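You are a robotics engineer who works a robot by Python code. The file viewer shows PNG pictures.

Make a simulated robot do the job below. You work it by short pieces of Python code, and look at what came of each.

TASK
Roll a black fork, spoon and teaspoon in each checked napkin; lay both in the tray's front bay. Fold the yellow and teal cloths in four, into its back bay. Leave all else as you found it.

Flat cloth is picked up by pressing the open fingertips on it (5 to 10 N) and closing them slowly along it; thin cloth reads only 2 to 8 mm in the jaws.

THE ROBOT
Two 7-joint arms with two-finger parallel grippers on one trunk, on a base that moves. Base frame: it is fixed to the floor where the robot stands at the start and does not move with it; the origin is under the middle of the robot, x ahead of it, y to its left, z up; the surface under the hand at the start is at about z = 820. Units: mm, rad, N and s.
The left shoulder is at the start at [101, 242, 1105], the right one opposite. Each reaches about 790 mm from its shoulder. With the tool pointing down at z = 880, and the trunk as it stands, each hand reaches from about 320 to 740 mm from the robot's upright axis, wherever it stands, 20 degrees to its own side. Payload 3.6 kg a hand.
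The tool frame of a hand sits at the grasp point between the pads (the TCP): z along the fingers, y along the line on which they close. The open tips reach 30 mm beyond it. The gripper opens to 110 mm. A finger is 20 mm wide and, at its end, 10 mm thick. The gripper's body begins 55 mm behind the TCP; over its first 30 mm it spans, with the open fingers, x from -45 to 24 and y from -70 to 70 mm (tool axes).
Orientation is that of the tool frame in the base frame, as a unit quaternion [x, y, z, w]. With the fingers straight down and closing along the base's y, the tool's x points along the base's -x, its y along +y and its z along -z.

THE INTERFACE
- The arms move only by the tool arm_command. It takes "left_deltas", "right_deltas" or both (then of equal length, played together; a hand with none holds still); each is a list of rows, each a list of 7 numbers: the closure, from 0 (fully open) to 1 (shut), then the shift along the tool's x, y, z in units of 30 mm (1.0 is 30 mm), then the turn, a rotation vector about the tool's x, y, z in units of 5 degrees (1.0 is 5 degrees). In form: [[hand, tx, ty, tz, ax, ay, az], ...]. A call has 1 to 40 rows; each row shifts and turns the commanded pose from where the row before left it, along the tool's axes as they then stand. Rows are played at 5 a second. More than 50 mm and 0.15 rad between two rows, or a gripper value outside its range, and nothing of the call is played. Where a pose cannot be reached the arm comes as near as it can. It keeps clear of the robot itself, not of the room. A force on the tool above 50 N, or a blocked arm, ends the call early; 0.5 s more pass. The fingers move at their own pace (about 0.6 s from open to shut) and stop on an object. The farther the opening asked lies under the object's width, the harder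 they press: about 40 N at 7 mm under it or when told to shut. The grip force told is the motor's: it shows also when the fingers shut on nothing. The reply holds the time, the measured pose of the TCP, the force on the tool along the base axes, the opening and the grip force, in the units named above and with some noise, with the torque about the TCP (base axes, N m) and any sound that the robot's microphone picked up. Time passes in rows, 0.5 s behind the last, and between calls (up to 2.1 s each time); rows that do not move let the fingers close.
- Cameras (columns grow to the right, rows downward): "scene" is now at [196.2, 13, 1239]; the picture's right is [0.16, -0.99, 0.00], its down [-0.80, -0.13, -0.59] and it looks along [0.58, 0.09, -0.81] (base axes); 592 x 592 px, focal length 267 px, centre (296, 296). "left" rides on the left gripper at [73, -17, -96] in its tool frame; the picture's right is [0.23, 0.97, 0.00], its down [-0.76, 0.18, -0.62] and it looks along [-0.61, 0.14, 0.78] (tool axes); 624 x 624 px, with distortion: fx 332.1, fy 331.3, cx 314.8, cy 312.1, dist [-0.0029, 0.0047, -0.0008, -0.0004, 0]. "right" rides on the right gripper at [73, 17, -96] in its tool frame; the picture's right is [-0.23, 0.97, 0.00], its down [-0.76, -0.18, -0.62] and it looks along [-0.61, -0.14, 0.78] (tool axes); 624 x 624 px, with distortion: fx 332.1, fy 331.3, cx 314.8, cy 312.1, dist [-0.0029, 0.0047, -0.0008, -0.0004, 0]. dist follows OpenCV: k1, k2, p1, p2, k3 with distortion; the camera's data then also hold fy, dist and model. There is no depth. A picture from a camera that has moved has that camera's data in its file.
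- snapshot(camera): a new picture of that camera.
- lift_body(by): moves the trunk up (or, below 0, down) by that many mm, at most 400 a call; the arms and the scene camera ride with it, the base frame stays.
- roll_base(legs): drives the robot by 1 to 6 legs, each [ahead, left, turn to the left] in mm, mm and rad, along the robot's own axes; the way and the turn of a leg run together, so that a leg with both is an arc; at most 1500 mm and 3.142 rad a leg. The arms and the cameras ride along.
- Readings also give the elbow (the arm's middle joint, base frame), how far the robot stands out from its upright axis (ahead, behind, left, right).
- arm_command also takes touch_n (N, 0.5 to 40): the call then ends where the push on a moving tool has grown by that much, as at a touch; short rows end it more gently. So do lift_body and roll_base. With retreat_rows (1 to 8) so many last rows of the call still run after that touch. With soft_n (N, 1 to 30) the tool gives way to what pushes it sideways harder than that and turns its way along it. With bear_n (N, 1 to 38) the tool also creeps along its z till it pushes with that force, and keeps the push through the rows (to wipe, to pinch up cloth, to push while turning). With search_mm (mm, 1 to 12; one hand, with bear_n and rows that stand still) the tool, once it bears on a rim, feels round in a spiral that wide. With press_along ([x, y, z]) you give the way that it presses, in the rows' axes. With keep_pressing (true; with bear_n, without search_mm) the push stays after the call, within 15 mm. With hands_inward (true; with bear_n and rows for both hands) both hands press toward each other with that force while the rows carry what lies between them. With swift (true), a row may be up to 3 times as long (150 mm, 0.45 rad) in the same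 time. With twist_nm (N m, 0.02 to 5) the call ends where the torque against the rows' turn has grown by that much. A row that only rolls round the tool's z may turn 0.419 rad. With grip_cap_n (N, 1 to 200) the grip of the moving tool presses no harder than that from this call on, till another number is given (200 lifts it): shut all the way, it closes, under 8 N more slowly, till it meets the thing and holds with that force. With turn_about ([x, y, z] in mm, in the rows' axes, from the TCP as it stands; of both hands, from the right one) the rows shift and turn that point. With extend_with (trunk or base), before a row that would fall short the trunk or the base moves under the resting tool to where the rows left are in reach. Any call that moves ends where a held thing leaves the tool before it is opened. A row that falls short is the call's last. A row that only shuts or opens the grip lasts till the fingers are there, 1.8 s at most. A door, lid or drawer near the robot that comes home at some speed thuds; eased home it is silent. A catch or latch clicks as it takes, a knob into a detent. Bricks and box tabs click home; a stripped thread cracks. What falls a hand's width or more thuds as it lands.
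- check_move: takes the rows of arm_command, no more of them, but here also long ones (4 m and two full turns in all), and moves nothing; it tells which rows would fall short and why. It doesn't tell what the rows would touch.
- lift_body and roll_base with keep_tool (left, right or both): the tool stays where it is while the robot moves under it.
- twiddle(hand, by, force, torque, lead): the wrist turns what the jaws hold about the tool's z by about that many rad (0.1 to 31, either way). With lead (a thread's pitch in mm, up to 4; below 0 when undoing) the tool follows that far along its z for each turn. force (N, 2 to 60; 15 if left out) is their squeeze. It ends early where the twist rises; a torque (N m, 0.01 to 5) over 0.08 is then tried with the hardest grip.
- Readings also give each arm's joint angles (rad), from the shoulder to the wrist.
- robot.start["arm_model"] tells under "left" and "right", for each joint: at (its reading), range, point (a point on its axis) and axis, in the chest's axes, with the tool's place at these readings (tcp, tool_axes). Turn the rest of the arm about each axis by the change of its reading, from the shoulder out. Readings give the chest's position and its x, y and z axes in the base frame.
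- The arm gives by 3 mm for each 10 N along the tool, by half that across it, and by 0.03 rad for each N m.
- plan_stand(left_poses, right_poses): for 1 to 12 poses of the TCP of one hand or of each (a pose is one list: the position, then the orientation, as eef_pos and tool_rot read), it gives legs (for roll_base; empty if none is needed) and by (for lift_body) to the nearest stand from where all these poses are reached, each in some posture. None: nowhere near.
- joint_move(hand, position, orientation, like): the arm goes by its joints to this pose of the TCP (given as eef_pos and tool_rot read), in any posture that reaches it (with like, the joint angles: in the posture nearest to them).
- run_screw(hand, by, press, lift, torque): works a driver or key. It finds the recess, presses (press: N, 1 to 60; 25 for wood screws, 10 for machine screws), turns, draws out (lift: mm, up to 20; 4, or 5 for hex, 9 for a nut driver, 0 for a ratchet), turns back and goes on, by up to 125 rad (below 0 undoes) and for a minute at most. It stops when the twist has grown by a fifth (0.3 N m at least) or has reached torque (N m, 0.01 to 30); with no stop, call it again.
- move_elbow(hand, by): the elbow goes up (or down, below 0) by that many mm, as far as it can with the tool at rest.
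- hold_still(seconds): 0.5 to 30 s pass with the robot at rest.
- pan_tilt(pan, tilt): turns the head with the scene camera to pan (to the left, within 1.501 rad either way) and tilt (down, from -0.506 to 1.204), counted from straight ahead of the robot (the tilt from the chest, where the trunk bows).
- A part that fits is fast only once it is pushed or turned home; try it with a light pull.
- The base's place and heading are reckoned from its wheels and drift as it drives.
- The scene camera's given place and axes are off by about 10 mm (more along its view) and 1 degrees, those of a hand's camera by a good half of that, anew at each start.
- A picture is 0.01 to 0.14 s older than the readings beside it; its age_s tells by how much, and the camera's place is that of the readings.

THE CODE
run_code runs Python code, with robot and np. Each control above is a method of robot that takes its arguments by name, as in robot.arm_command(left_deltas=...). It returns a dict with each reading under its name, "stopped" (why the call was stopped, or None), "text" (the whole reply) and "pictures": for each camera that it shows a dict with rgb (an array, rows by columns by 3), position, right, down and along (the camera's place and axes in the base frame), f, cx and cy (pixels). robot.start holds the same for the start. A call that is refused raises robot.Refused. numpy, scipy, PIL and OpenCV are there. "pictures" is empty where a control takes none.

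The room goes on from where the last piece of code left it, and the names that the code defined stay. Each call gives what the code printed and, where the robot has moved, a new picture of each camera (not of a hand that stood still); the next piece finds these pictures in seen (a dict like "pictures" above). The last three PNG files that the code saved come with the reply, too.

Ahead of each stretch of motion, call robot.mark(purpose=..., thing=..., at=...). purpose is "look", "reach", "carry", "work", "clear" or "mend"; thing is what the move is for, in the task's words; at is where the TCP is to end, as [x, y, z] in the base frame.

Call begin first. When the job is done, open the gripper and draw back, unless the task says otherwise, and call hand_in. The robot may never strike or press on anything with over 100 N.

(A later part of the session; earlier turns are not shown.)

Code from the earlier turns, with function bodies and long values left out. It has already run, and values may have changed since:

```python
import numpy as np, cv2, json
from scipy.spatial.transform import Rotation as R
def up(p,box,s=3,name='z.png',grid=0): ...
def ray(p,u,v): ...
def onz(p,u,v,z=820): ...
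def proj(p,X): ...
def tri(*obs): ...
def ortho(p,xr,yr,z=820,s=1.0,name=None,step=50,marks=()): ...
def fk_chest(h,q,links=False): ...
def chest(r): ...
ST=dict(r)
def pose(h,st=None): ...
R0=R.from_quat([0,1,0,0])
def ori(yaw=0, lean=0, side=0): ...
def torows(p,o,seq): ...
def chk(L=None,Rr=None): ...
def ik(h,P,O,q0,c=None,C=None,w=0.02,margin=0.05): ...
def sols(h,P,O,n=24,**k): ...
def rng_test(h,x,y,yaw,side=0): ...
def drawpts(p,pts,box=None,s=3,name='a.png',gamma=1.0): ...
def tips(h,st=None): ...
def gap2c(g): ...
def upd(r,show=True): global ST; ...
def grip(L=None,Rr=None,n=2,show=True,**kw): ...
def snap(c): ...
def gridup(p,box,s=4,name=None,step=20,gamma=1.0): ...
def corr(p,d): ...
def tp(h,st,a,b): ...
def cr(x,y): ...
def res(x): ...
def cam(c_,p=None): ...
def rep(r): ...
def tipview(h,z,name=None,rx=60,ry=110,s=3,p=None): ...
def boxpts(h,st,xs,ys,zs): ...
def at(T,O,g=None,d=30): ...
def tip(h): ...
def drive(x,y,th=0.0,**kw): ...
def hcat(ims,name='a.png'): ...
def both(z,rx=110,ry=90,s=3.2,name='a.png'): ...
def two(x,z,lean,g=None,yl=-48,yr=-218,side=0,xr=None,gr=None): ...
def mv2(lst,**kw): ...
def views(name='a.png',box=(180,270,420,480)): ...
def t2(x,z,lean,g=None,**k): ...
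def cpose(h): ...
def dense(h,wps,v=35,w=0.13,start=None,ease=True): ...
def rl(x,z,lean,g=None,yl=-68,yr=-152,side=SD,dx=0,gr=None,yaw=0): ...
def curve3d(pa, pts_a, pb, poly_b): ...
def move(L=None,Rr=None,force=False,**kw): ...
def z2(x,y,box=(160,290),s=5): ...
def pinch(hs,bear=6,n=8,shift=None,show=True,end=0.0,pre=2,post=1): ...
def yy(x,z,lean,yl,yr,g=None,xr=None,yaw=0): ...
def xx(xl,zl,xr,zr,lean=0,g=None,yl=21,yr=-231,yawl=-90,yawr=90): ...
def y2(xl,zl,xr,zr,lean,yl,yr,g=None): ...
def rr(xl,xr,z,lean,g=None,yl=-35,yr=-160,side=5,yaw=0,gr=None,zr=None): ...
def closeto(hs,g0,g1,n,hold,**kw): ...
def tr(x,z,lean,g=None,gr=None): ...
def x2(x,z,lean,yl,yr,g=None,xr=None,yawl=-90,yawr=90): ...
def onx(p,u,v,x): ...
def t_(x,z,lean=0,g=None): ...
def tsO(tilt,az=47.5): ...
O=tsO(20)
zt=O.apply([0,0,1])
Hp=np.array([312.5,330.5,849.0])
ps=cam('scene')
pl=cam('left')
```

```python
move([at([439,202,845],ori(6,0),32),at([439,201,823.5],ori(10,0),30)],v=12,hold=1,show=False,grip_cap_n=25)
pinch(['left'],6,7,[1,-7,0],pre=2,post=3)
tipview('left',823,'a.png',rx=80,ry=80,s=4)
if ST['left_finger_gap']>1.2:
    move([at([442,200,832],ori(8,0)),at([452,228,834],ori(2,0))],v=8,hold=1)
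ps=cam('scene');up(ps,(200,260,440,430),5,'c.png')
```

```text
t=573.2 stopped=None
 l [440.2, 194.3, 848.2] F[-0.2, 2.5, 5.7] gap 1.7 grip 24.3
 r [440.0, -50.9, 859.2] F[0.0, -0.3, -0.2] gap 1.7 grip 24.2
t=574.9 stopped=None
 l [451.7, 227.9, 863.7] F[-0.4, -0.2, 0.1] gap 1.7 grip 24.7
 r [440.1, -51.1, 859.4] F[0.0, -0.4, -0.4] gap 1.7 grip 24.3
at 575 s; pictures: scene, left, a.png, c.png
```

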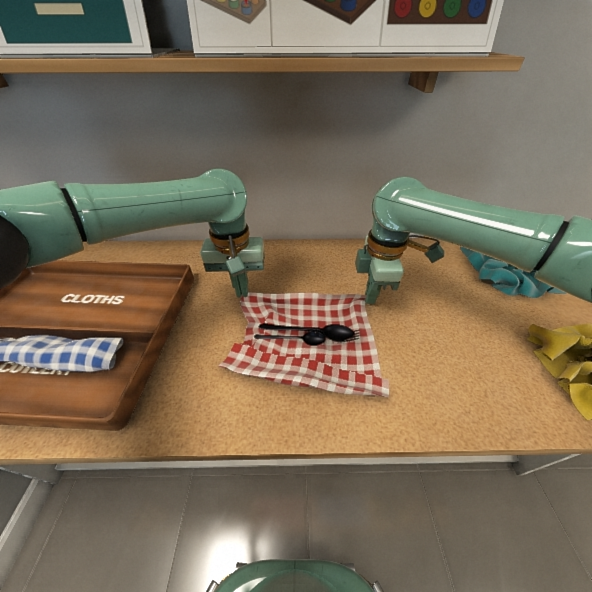

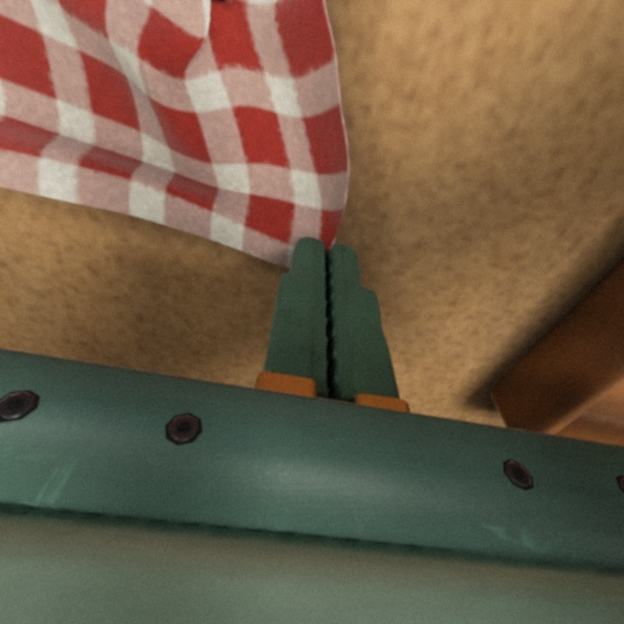

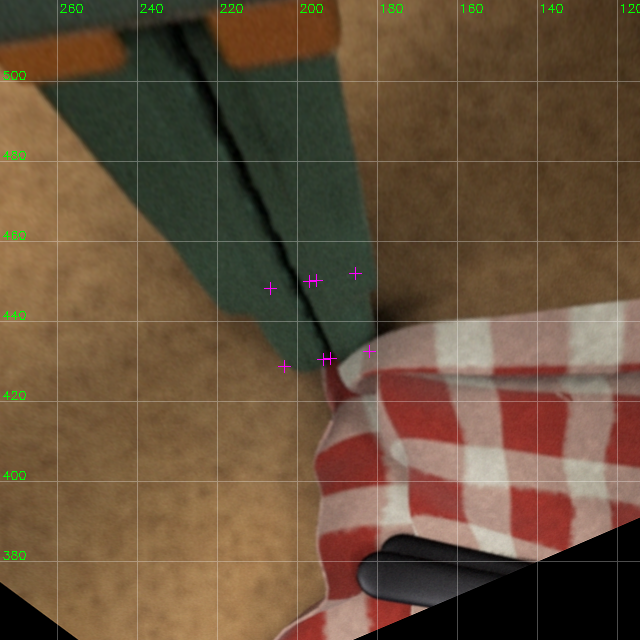

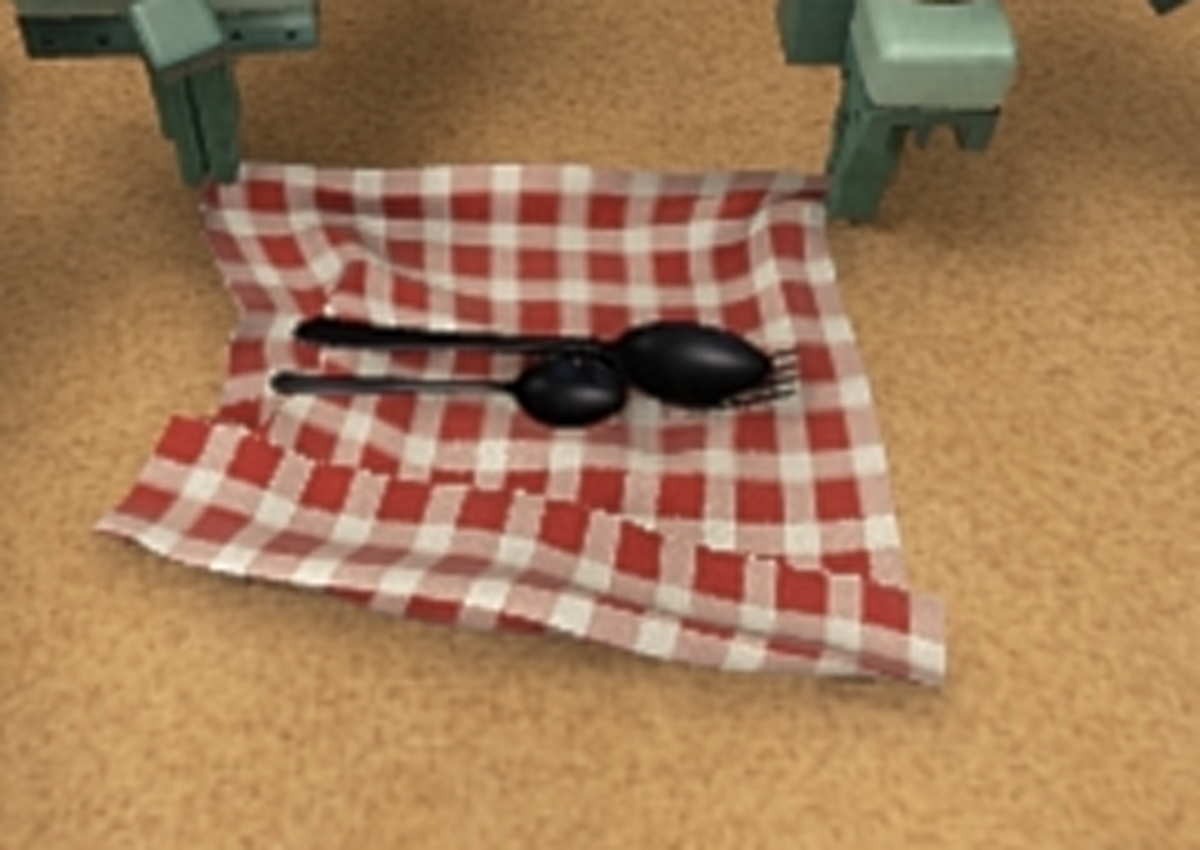

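```python
robot.mark(purpose='work',thing='red checked napkin',at=[335,92,865])
def f_(xl,xr,z,lean,yl=231,yr=-50,gl=None,gr=None): return at([xl,yl,z],ori(0,lean),gl),at([xr,yr,z],ori(90,lean),gr)
mv2([f_(446,434,852,3),f_(420,408,878,9),f_(385,375,888,15),f_(355,345,874,21)],v=12,hold=1)
ps=cam('scene');up(ps,(200,260,440,430),5,'c.png')
```

```text
t=578.4 stopped=None
 l [344.8, 231.2, 901.7] F[0.1, -0.6, 0.2] gap 1.7 grip 24.7
 r [334.4, -49.3, 901.9] F[1.2, 0.5, -0.3] gap 1.7 grip 24.4
at 578 s; pictures: scene, right, left, c.png
```

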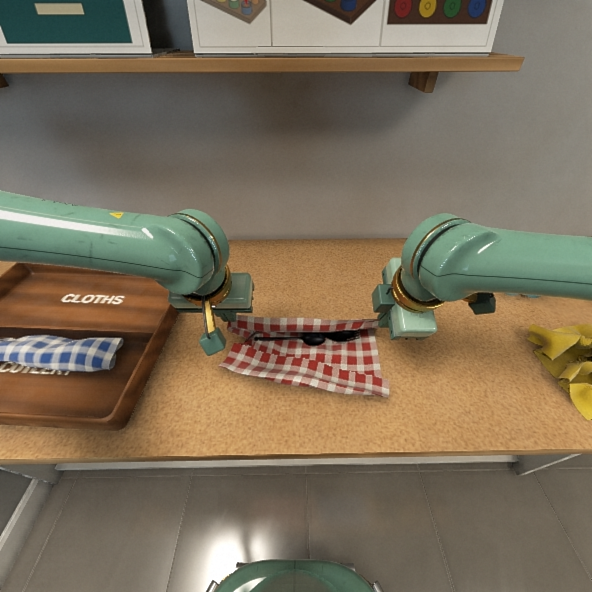

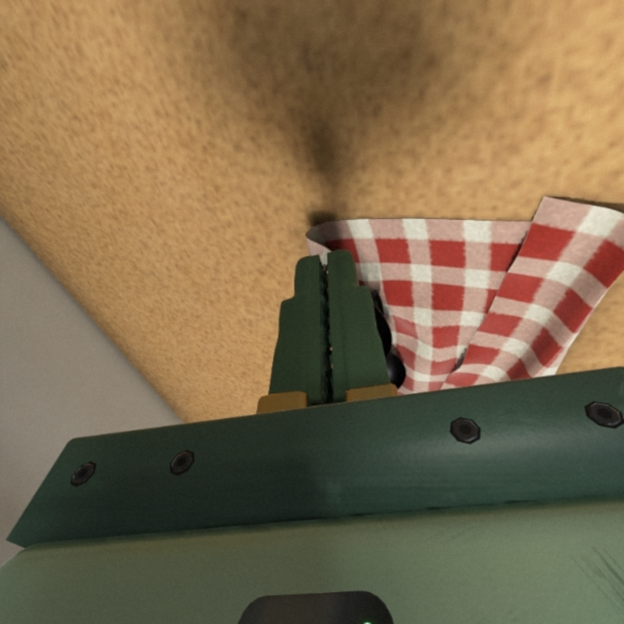

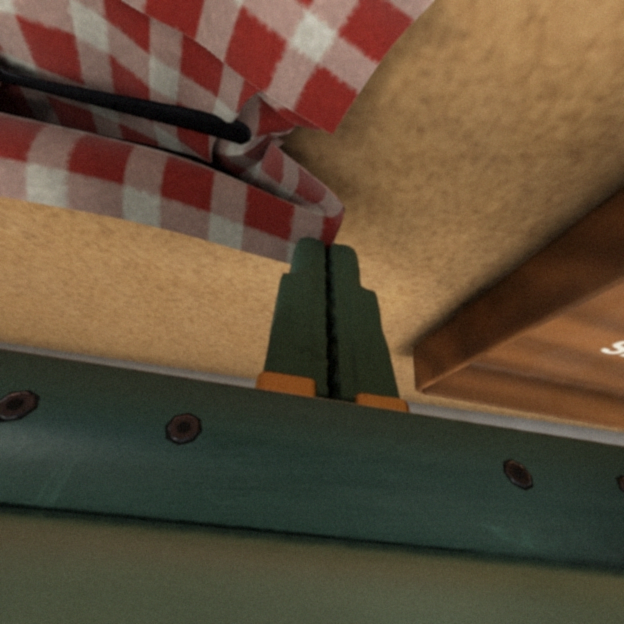

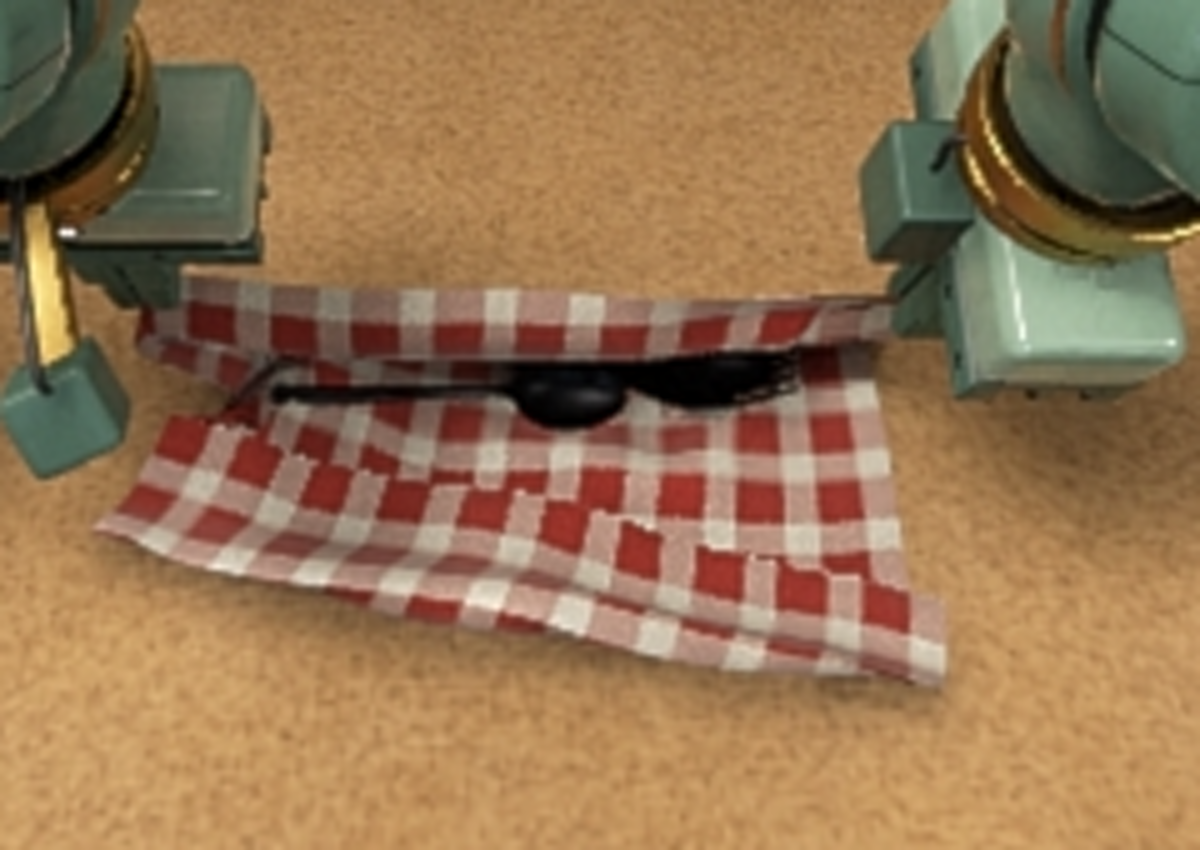

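```python
mv2([f_(338,324,856,26),f_(330,312,835,30)],v=9,hold=1)
ps=cam('scene');up(ps,(200,260,440,430),5,'c.png')
```

```text
t=580.3 stopped=None
 l [315.2, 231.3, 861.0] F[-0.3, -2.1, 0.5] gap 1.7 grip 24.6
 r [295.9, -49.9, 860.5] F[2.1, 1.9, -0.3] gap 1.7 grip 23.9
at 580 s; pictures: scene, right, left, c.png
```

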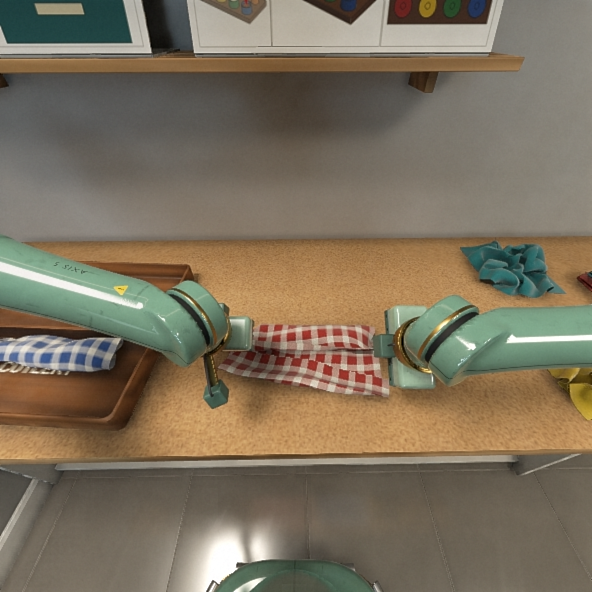

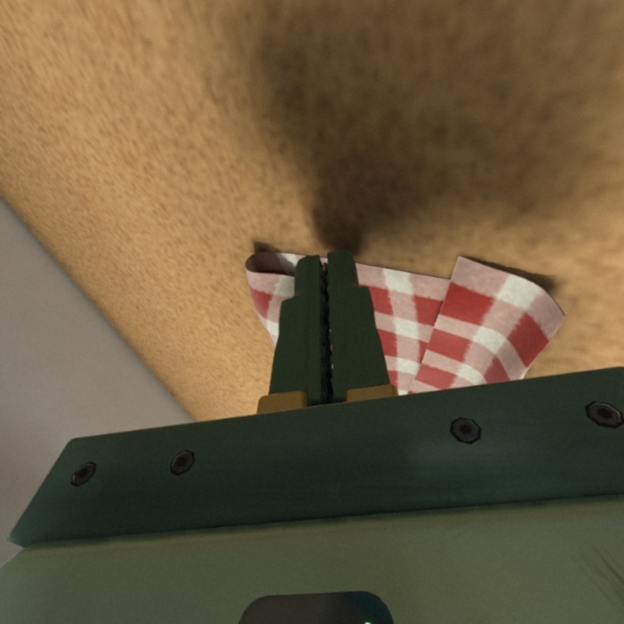

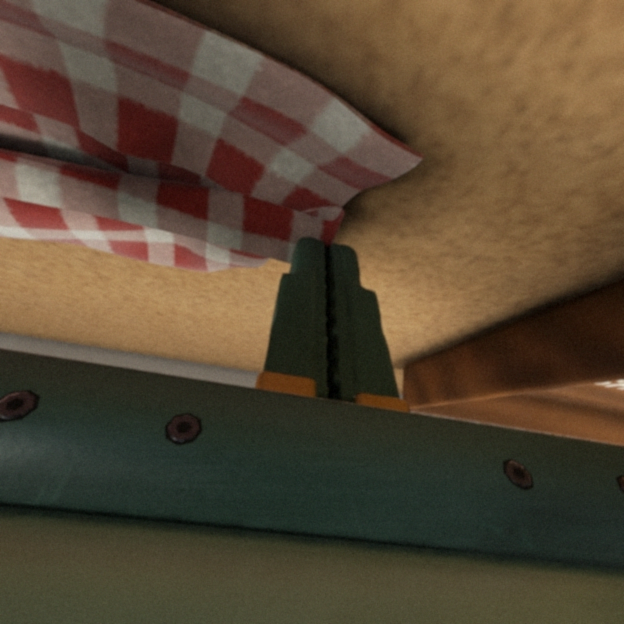

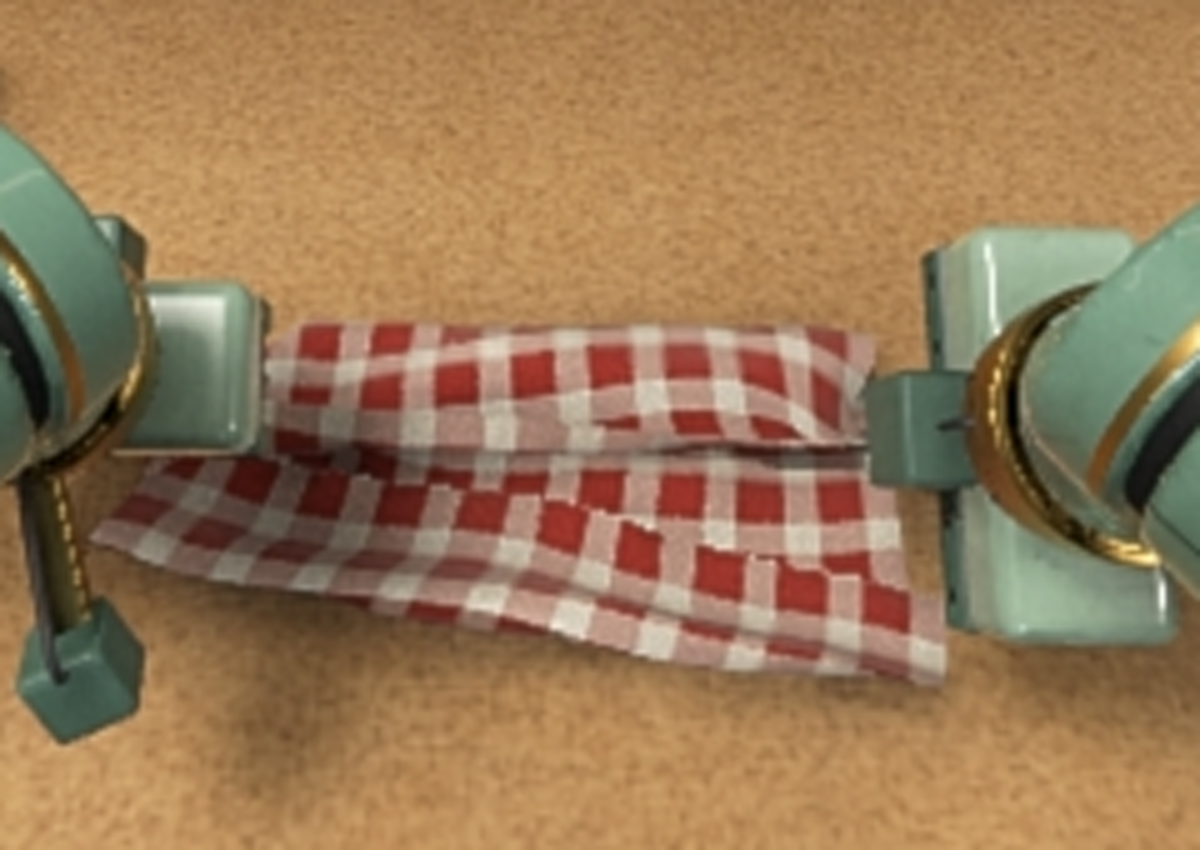

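```python
mv2([f_(328,310,830,30,yl=229)],v=6,show=False)
robot.mark(purpose='clear',thing='red checked napkin',at=[280,92,890])
grip(16,14,n=3,show=False)
L=[at([316,233,834],ori(0,28),20),at([303,238,855],ori(0,20),30),at([300,232,875],ori(-8,6),38)]
Rr=[at([294,-50,829],ori(90,24),14),at([280,-52,848],ori(80,15),24),at([252,-46,875],ori(-8,3),38)]
move(L,Rr,v=16,w=0.14,hold=1)
ps=cam('scene');up(ps,(200,260,440,430),5,'c.png')
both(823,rx=100,ry=80,s=4,name='b.png')
```

```text
t=585.9 stopped=None
 l [296.6, 232.6, 905.4] F[-0.1, 0.6, 0.2] gap 36.8 grip 0.0
 r [250.7, -45.6, 905.3] F[0.2, -0.7, -0.2] gap 36.8 grip 0.0
at 586 s; pictures: scene, right, left, c.png, b.png
```

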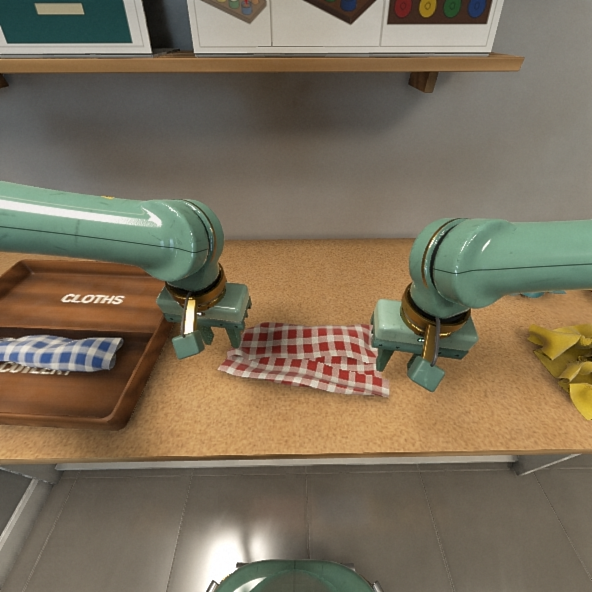

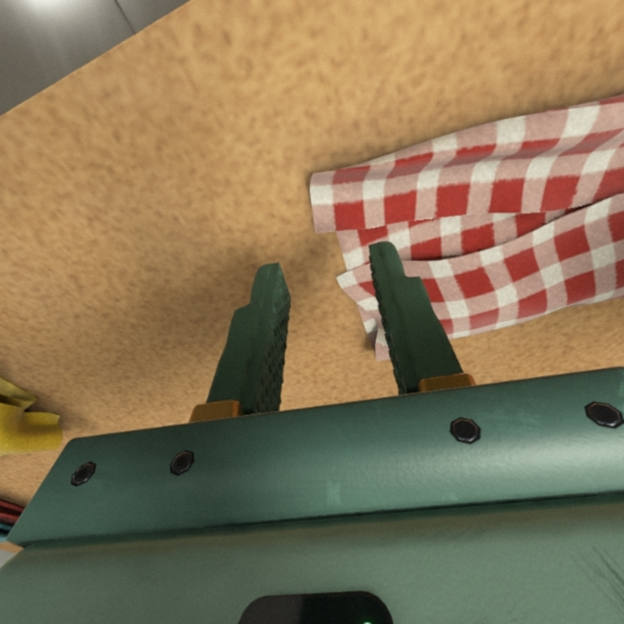

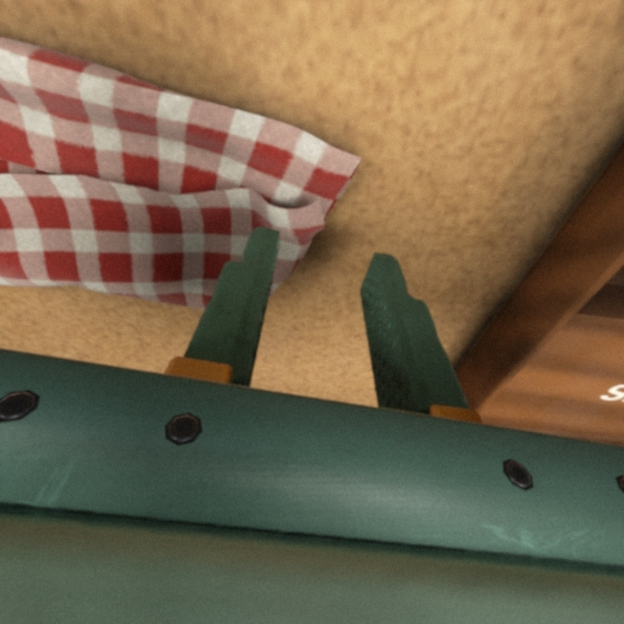

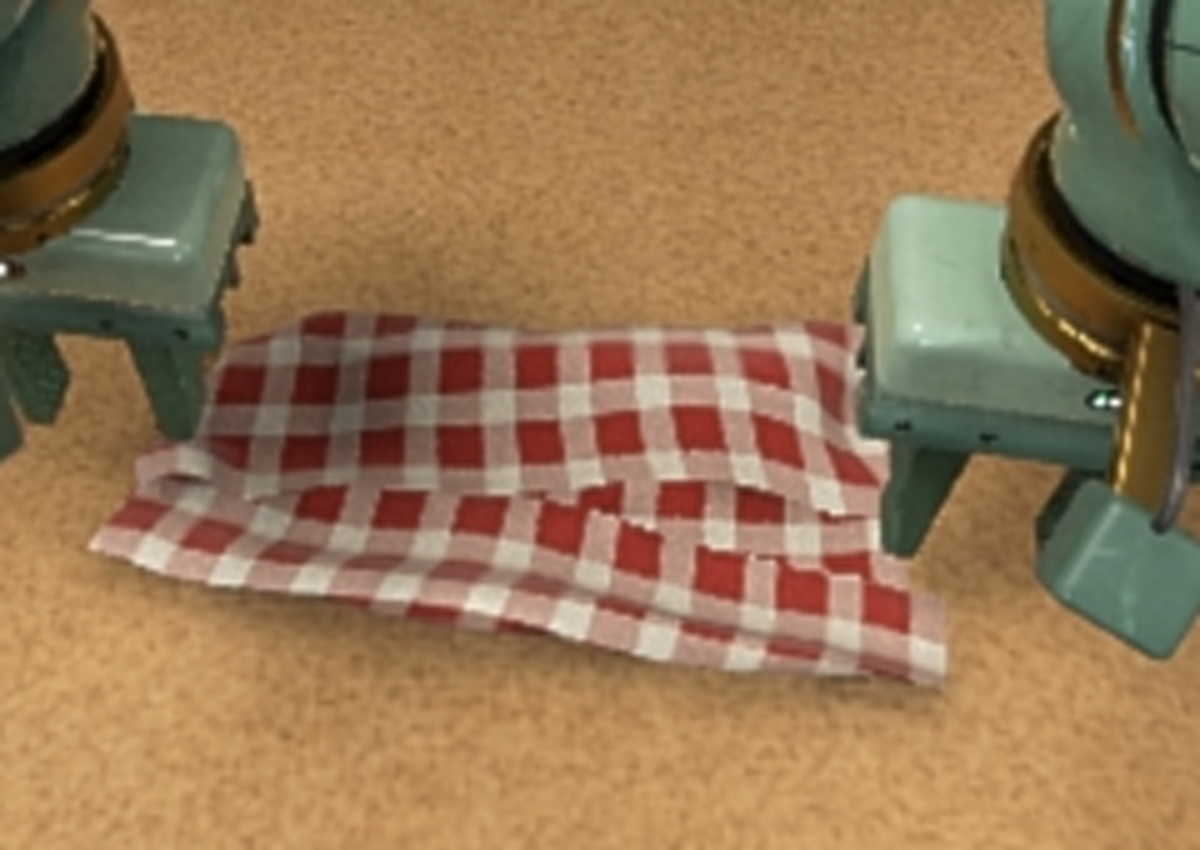

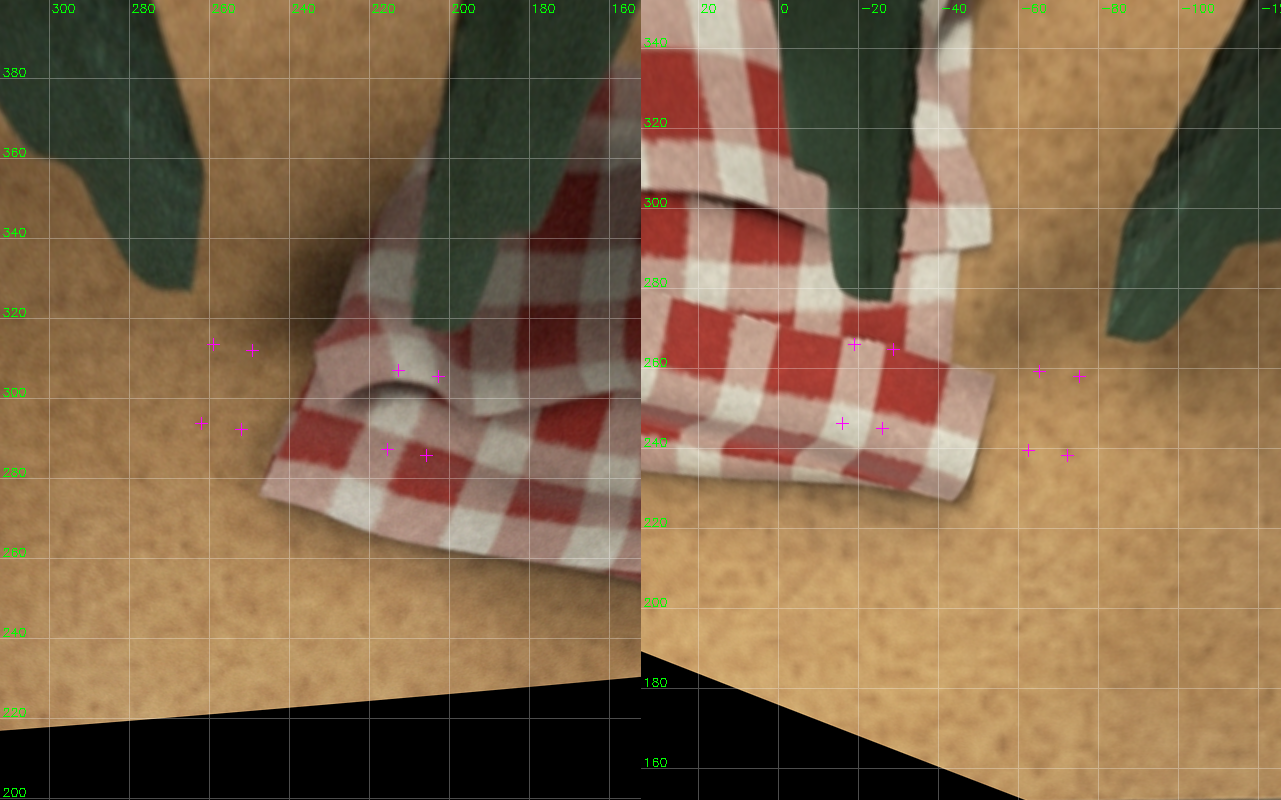

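```python
robot.mark(purpose='work',thing='red checked napkin',at=[266,94,853])
L=[at([284,224,846],ori(-15,0),30),at([282,223,824.5],ori(-15,0),29)]
Rr=[at([250,-36,846],ori(-11,0),30),at([250,-35,824.5],ori(-11,0),29)]
move(L,Rr,v=14,hold=1,show=False)
pinch(['left','right'],6,7,[0,0,0],pre=2,post=3)
both(823,rx=80,ry=70,s=4,name='b.png')
if ST['left_finger_gap']>1.2 and ST['right_finger_gap']>1.2:
    move([at([274,225,832],ori(-13,0)),at([240,230,832],ori(-6,0))],[at([248,-36,832],ori(-10,0)),at([232,-38,836],ori(-6,0))],v=9,hold=1)
ps=cam('scene');up(ps,(200,280,440,450),5,'c.png')
```

```text
t=592.4 stopped=None
 l [281.6, 222.8, 849.8] F[-0.3, 1.5, 6.4] gap 0.6 grip 40.2
 r [249.7, -34.9, 849.6] F[-0.7, -1.6, 5.9] gap 0.0 grip 26.2
at 592 s; pictures: scene, right, left, b.png, c.png
```

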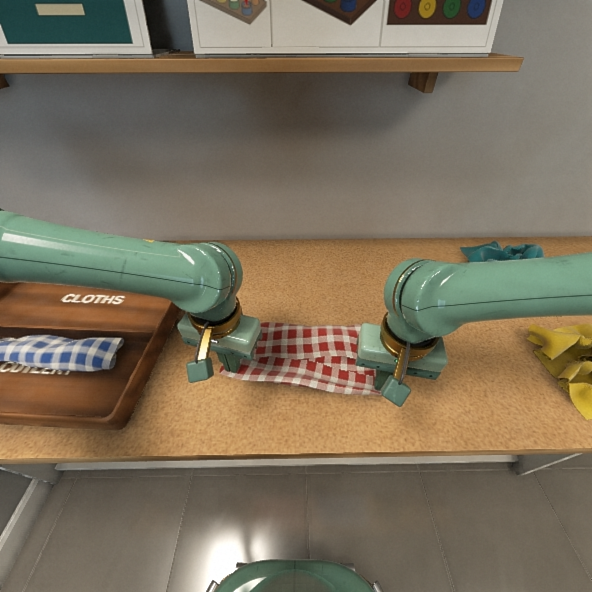

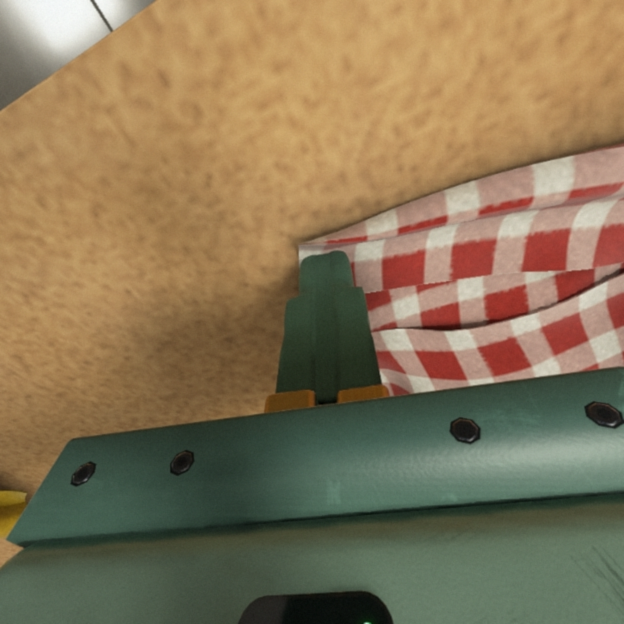

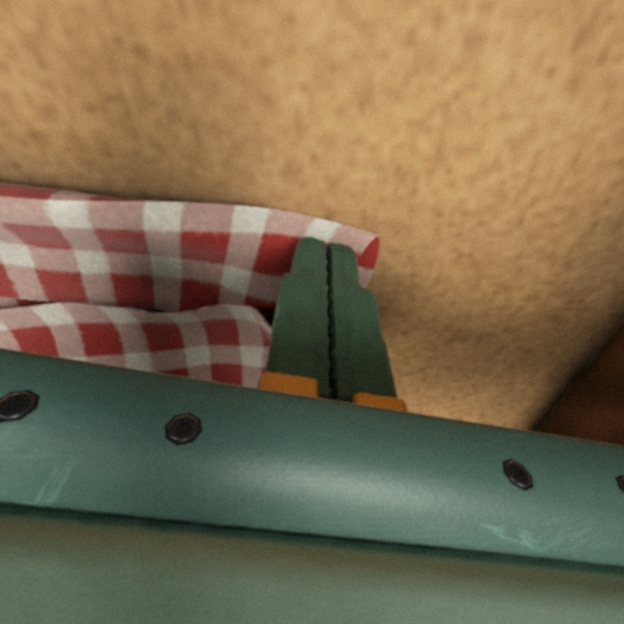

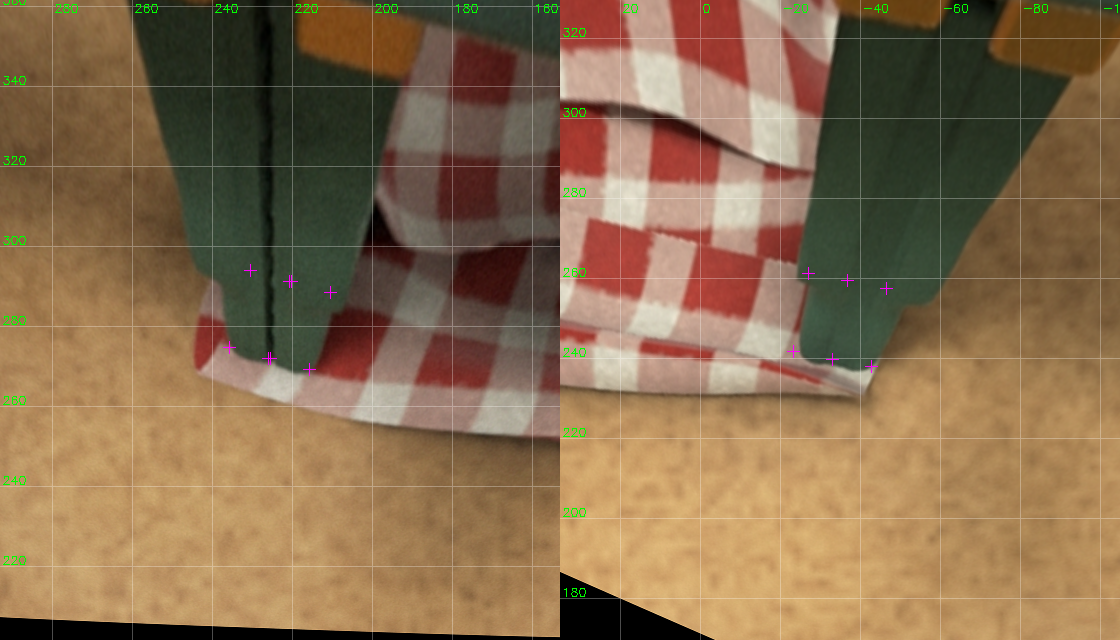

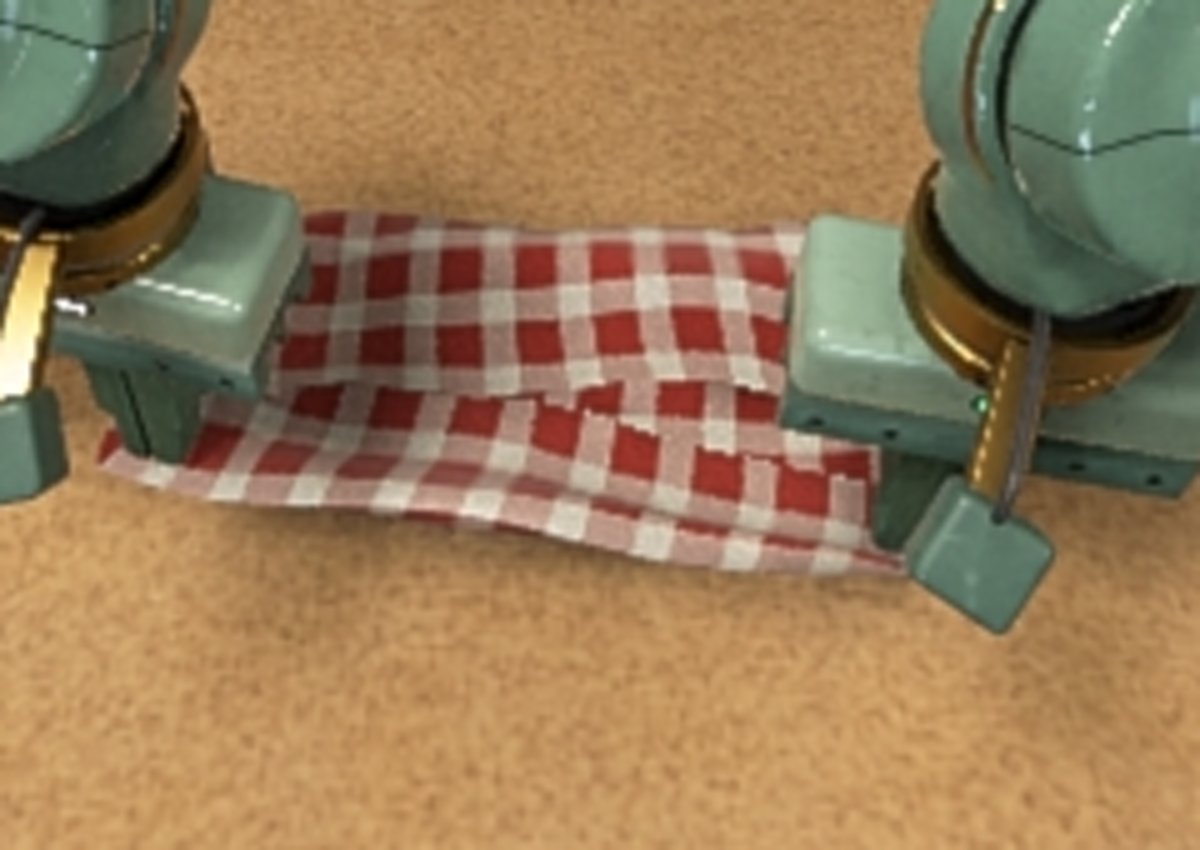

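```python
robot.mark(purpose='mend',thing='red checked napkin',at=[255,94,868])
move([at([272,225,838],ori(-15,0))],[at([246,-36,840],ori(15,0),20)],v=9,w=0.12,hold=1)
both(823,rx=80,ry=70,s=4,name='b.png')
ps=cam('scene');up(ps,(200,280,440,450),5,'c.png')
```

```text
t=593.7 stopped=None
 l [272.0, 225.3, 868.0] F[0.1, 0.0, 0.3] gap 0.6 grip 40.0
 r [246.2, -36.2, 869.7] F[0.1, -0.4, -0.4] gap 20.0 grip 0.1
at 594 s; pictures: scene, right, left, b.png, c.png
```

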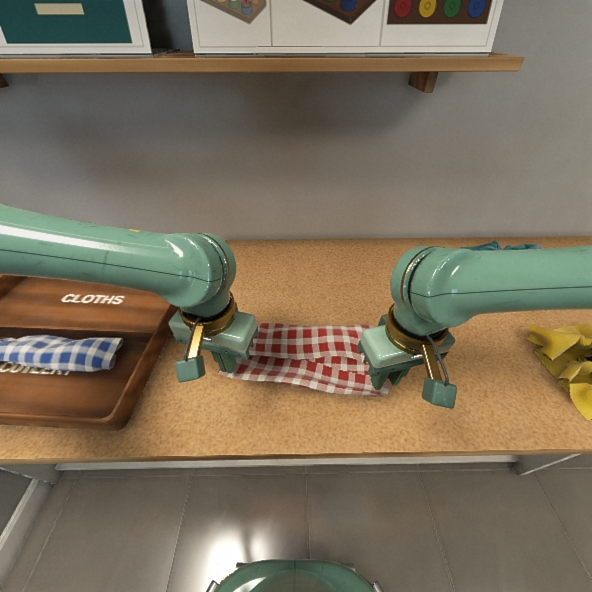

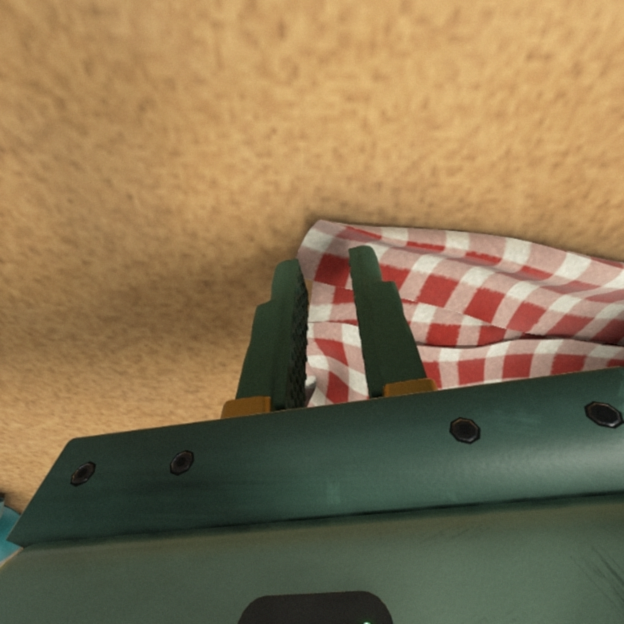

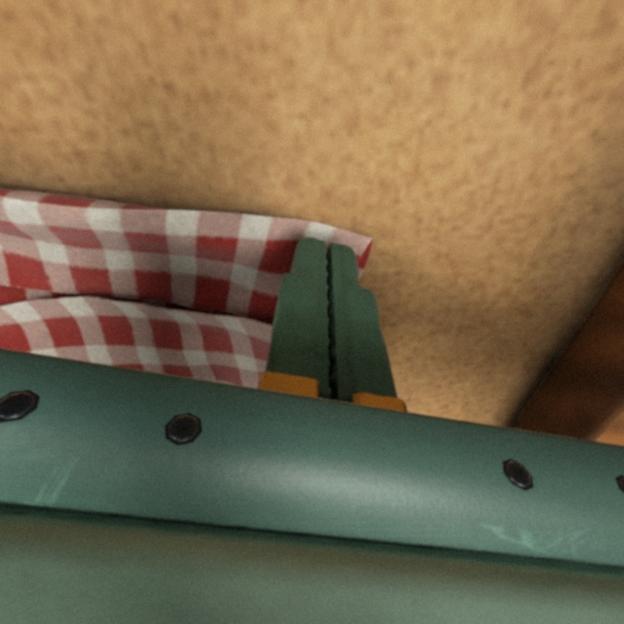

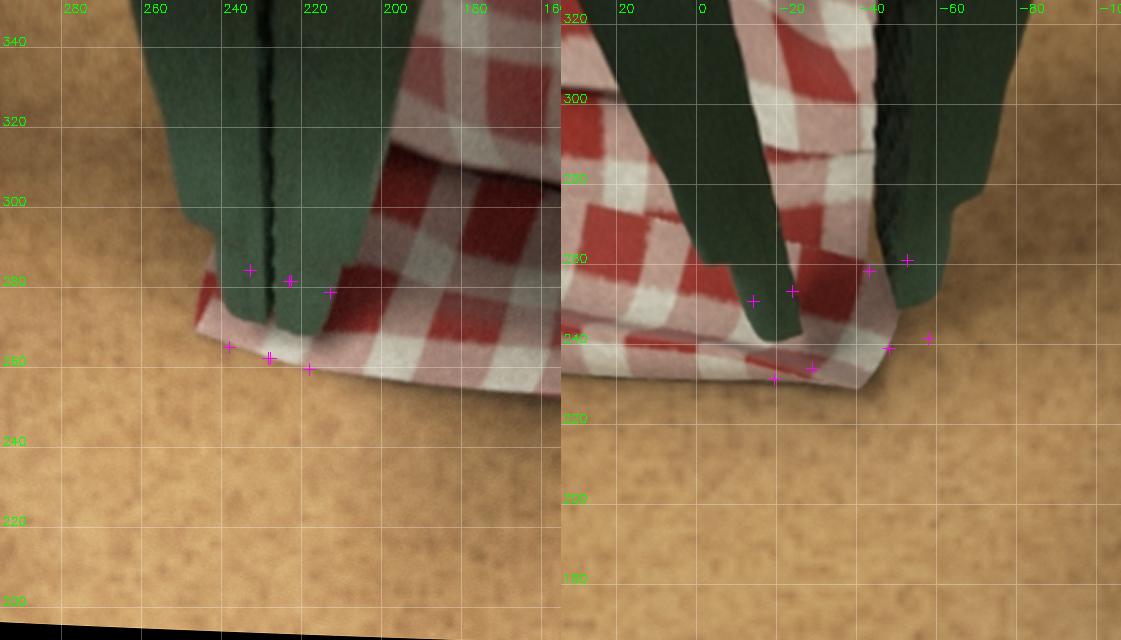

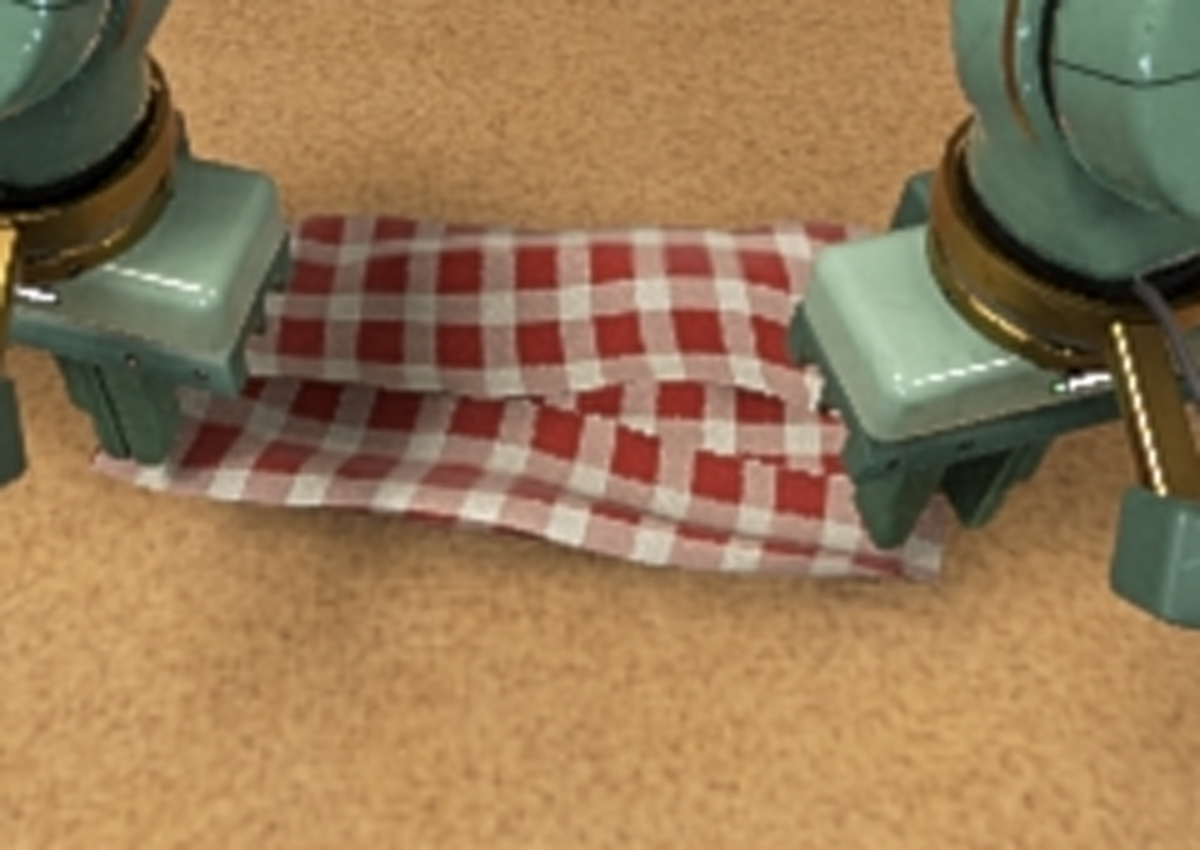

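```python
L=[at([272,226,848],ori(-50,0),26),at([278,226,842],ori(-100,0),40),at([279,226,824],ori(-102,0),40)]
Rr=[at([243,-35,848],ori(50,0),26),at([238,-33,842],ori(86,0),32),at([237.5,-33,824],ori(86,0),31)]
move(L,Rr,v=14,w=0.14,hold=1,show=False)
both(823,rx=80,ry=70,s=4,name='a.png')
pinch(['left','right'],7,8,{'left':[-14,3,0],'right':[-9,0,0]},pre=2,post=3)
both(823,rx=80,ry=70,s=4,name='b.png')
```

```text
t=599.7 stopped=None
 l [266.5, 228.3, 850.6] F[3.8, -2.0, 8.2] gap 2.0 grip 24.9
 r [229.8, -32.8, 849.6] F[3.5, 0.3, 6.3] gap 2.3 grip 24.9
at 600 s; pictures: scene, right, left, a.png, b.png
```

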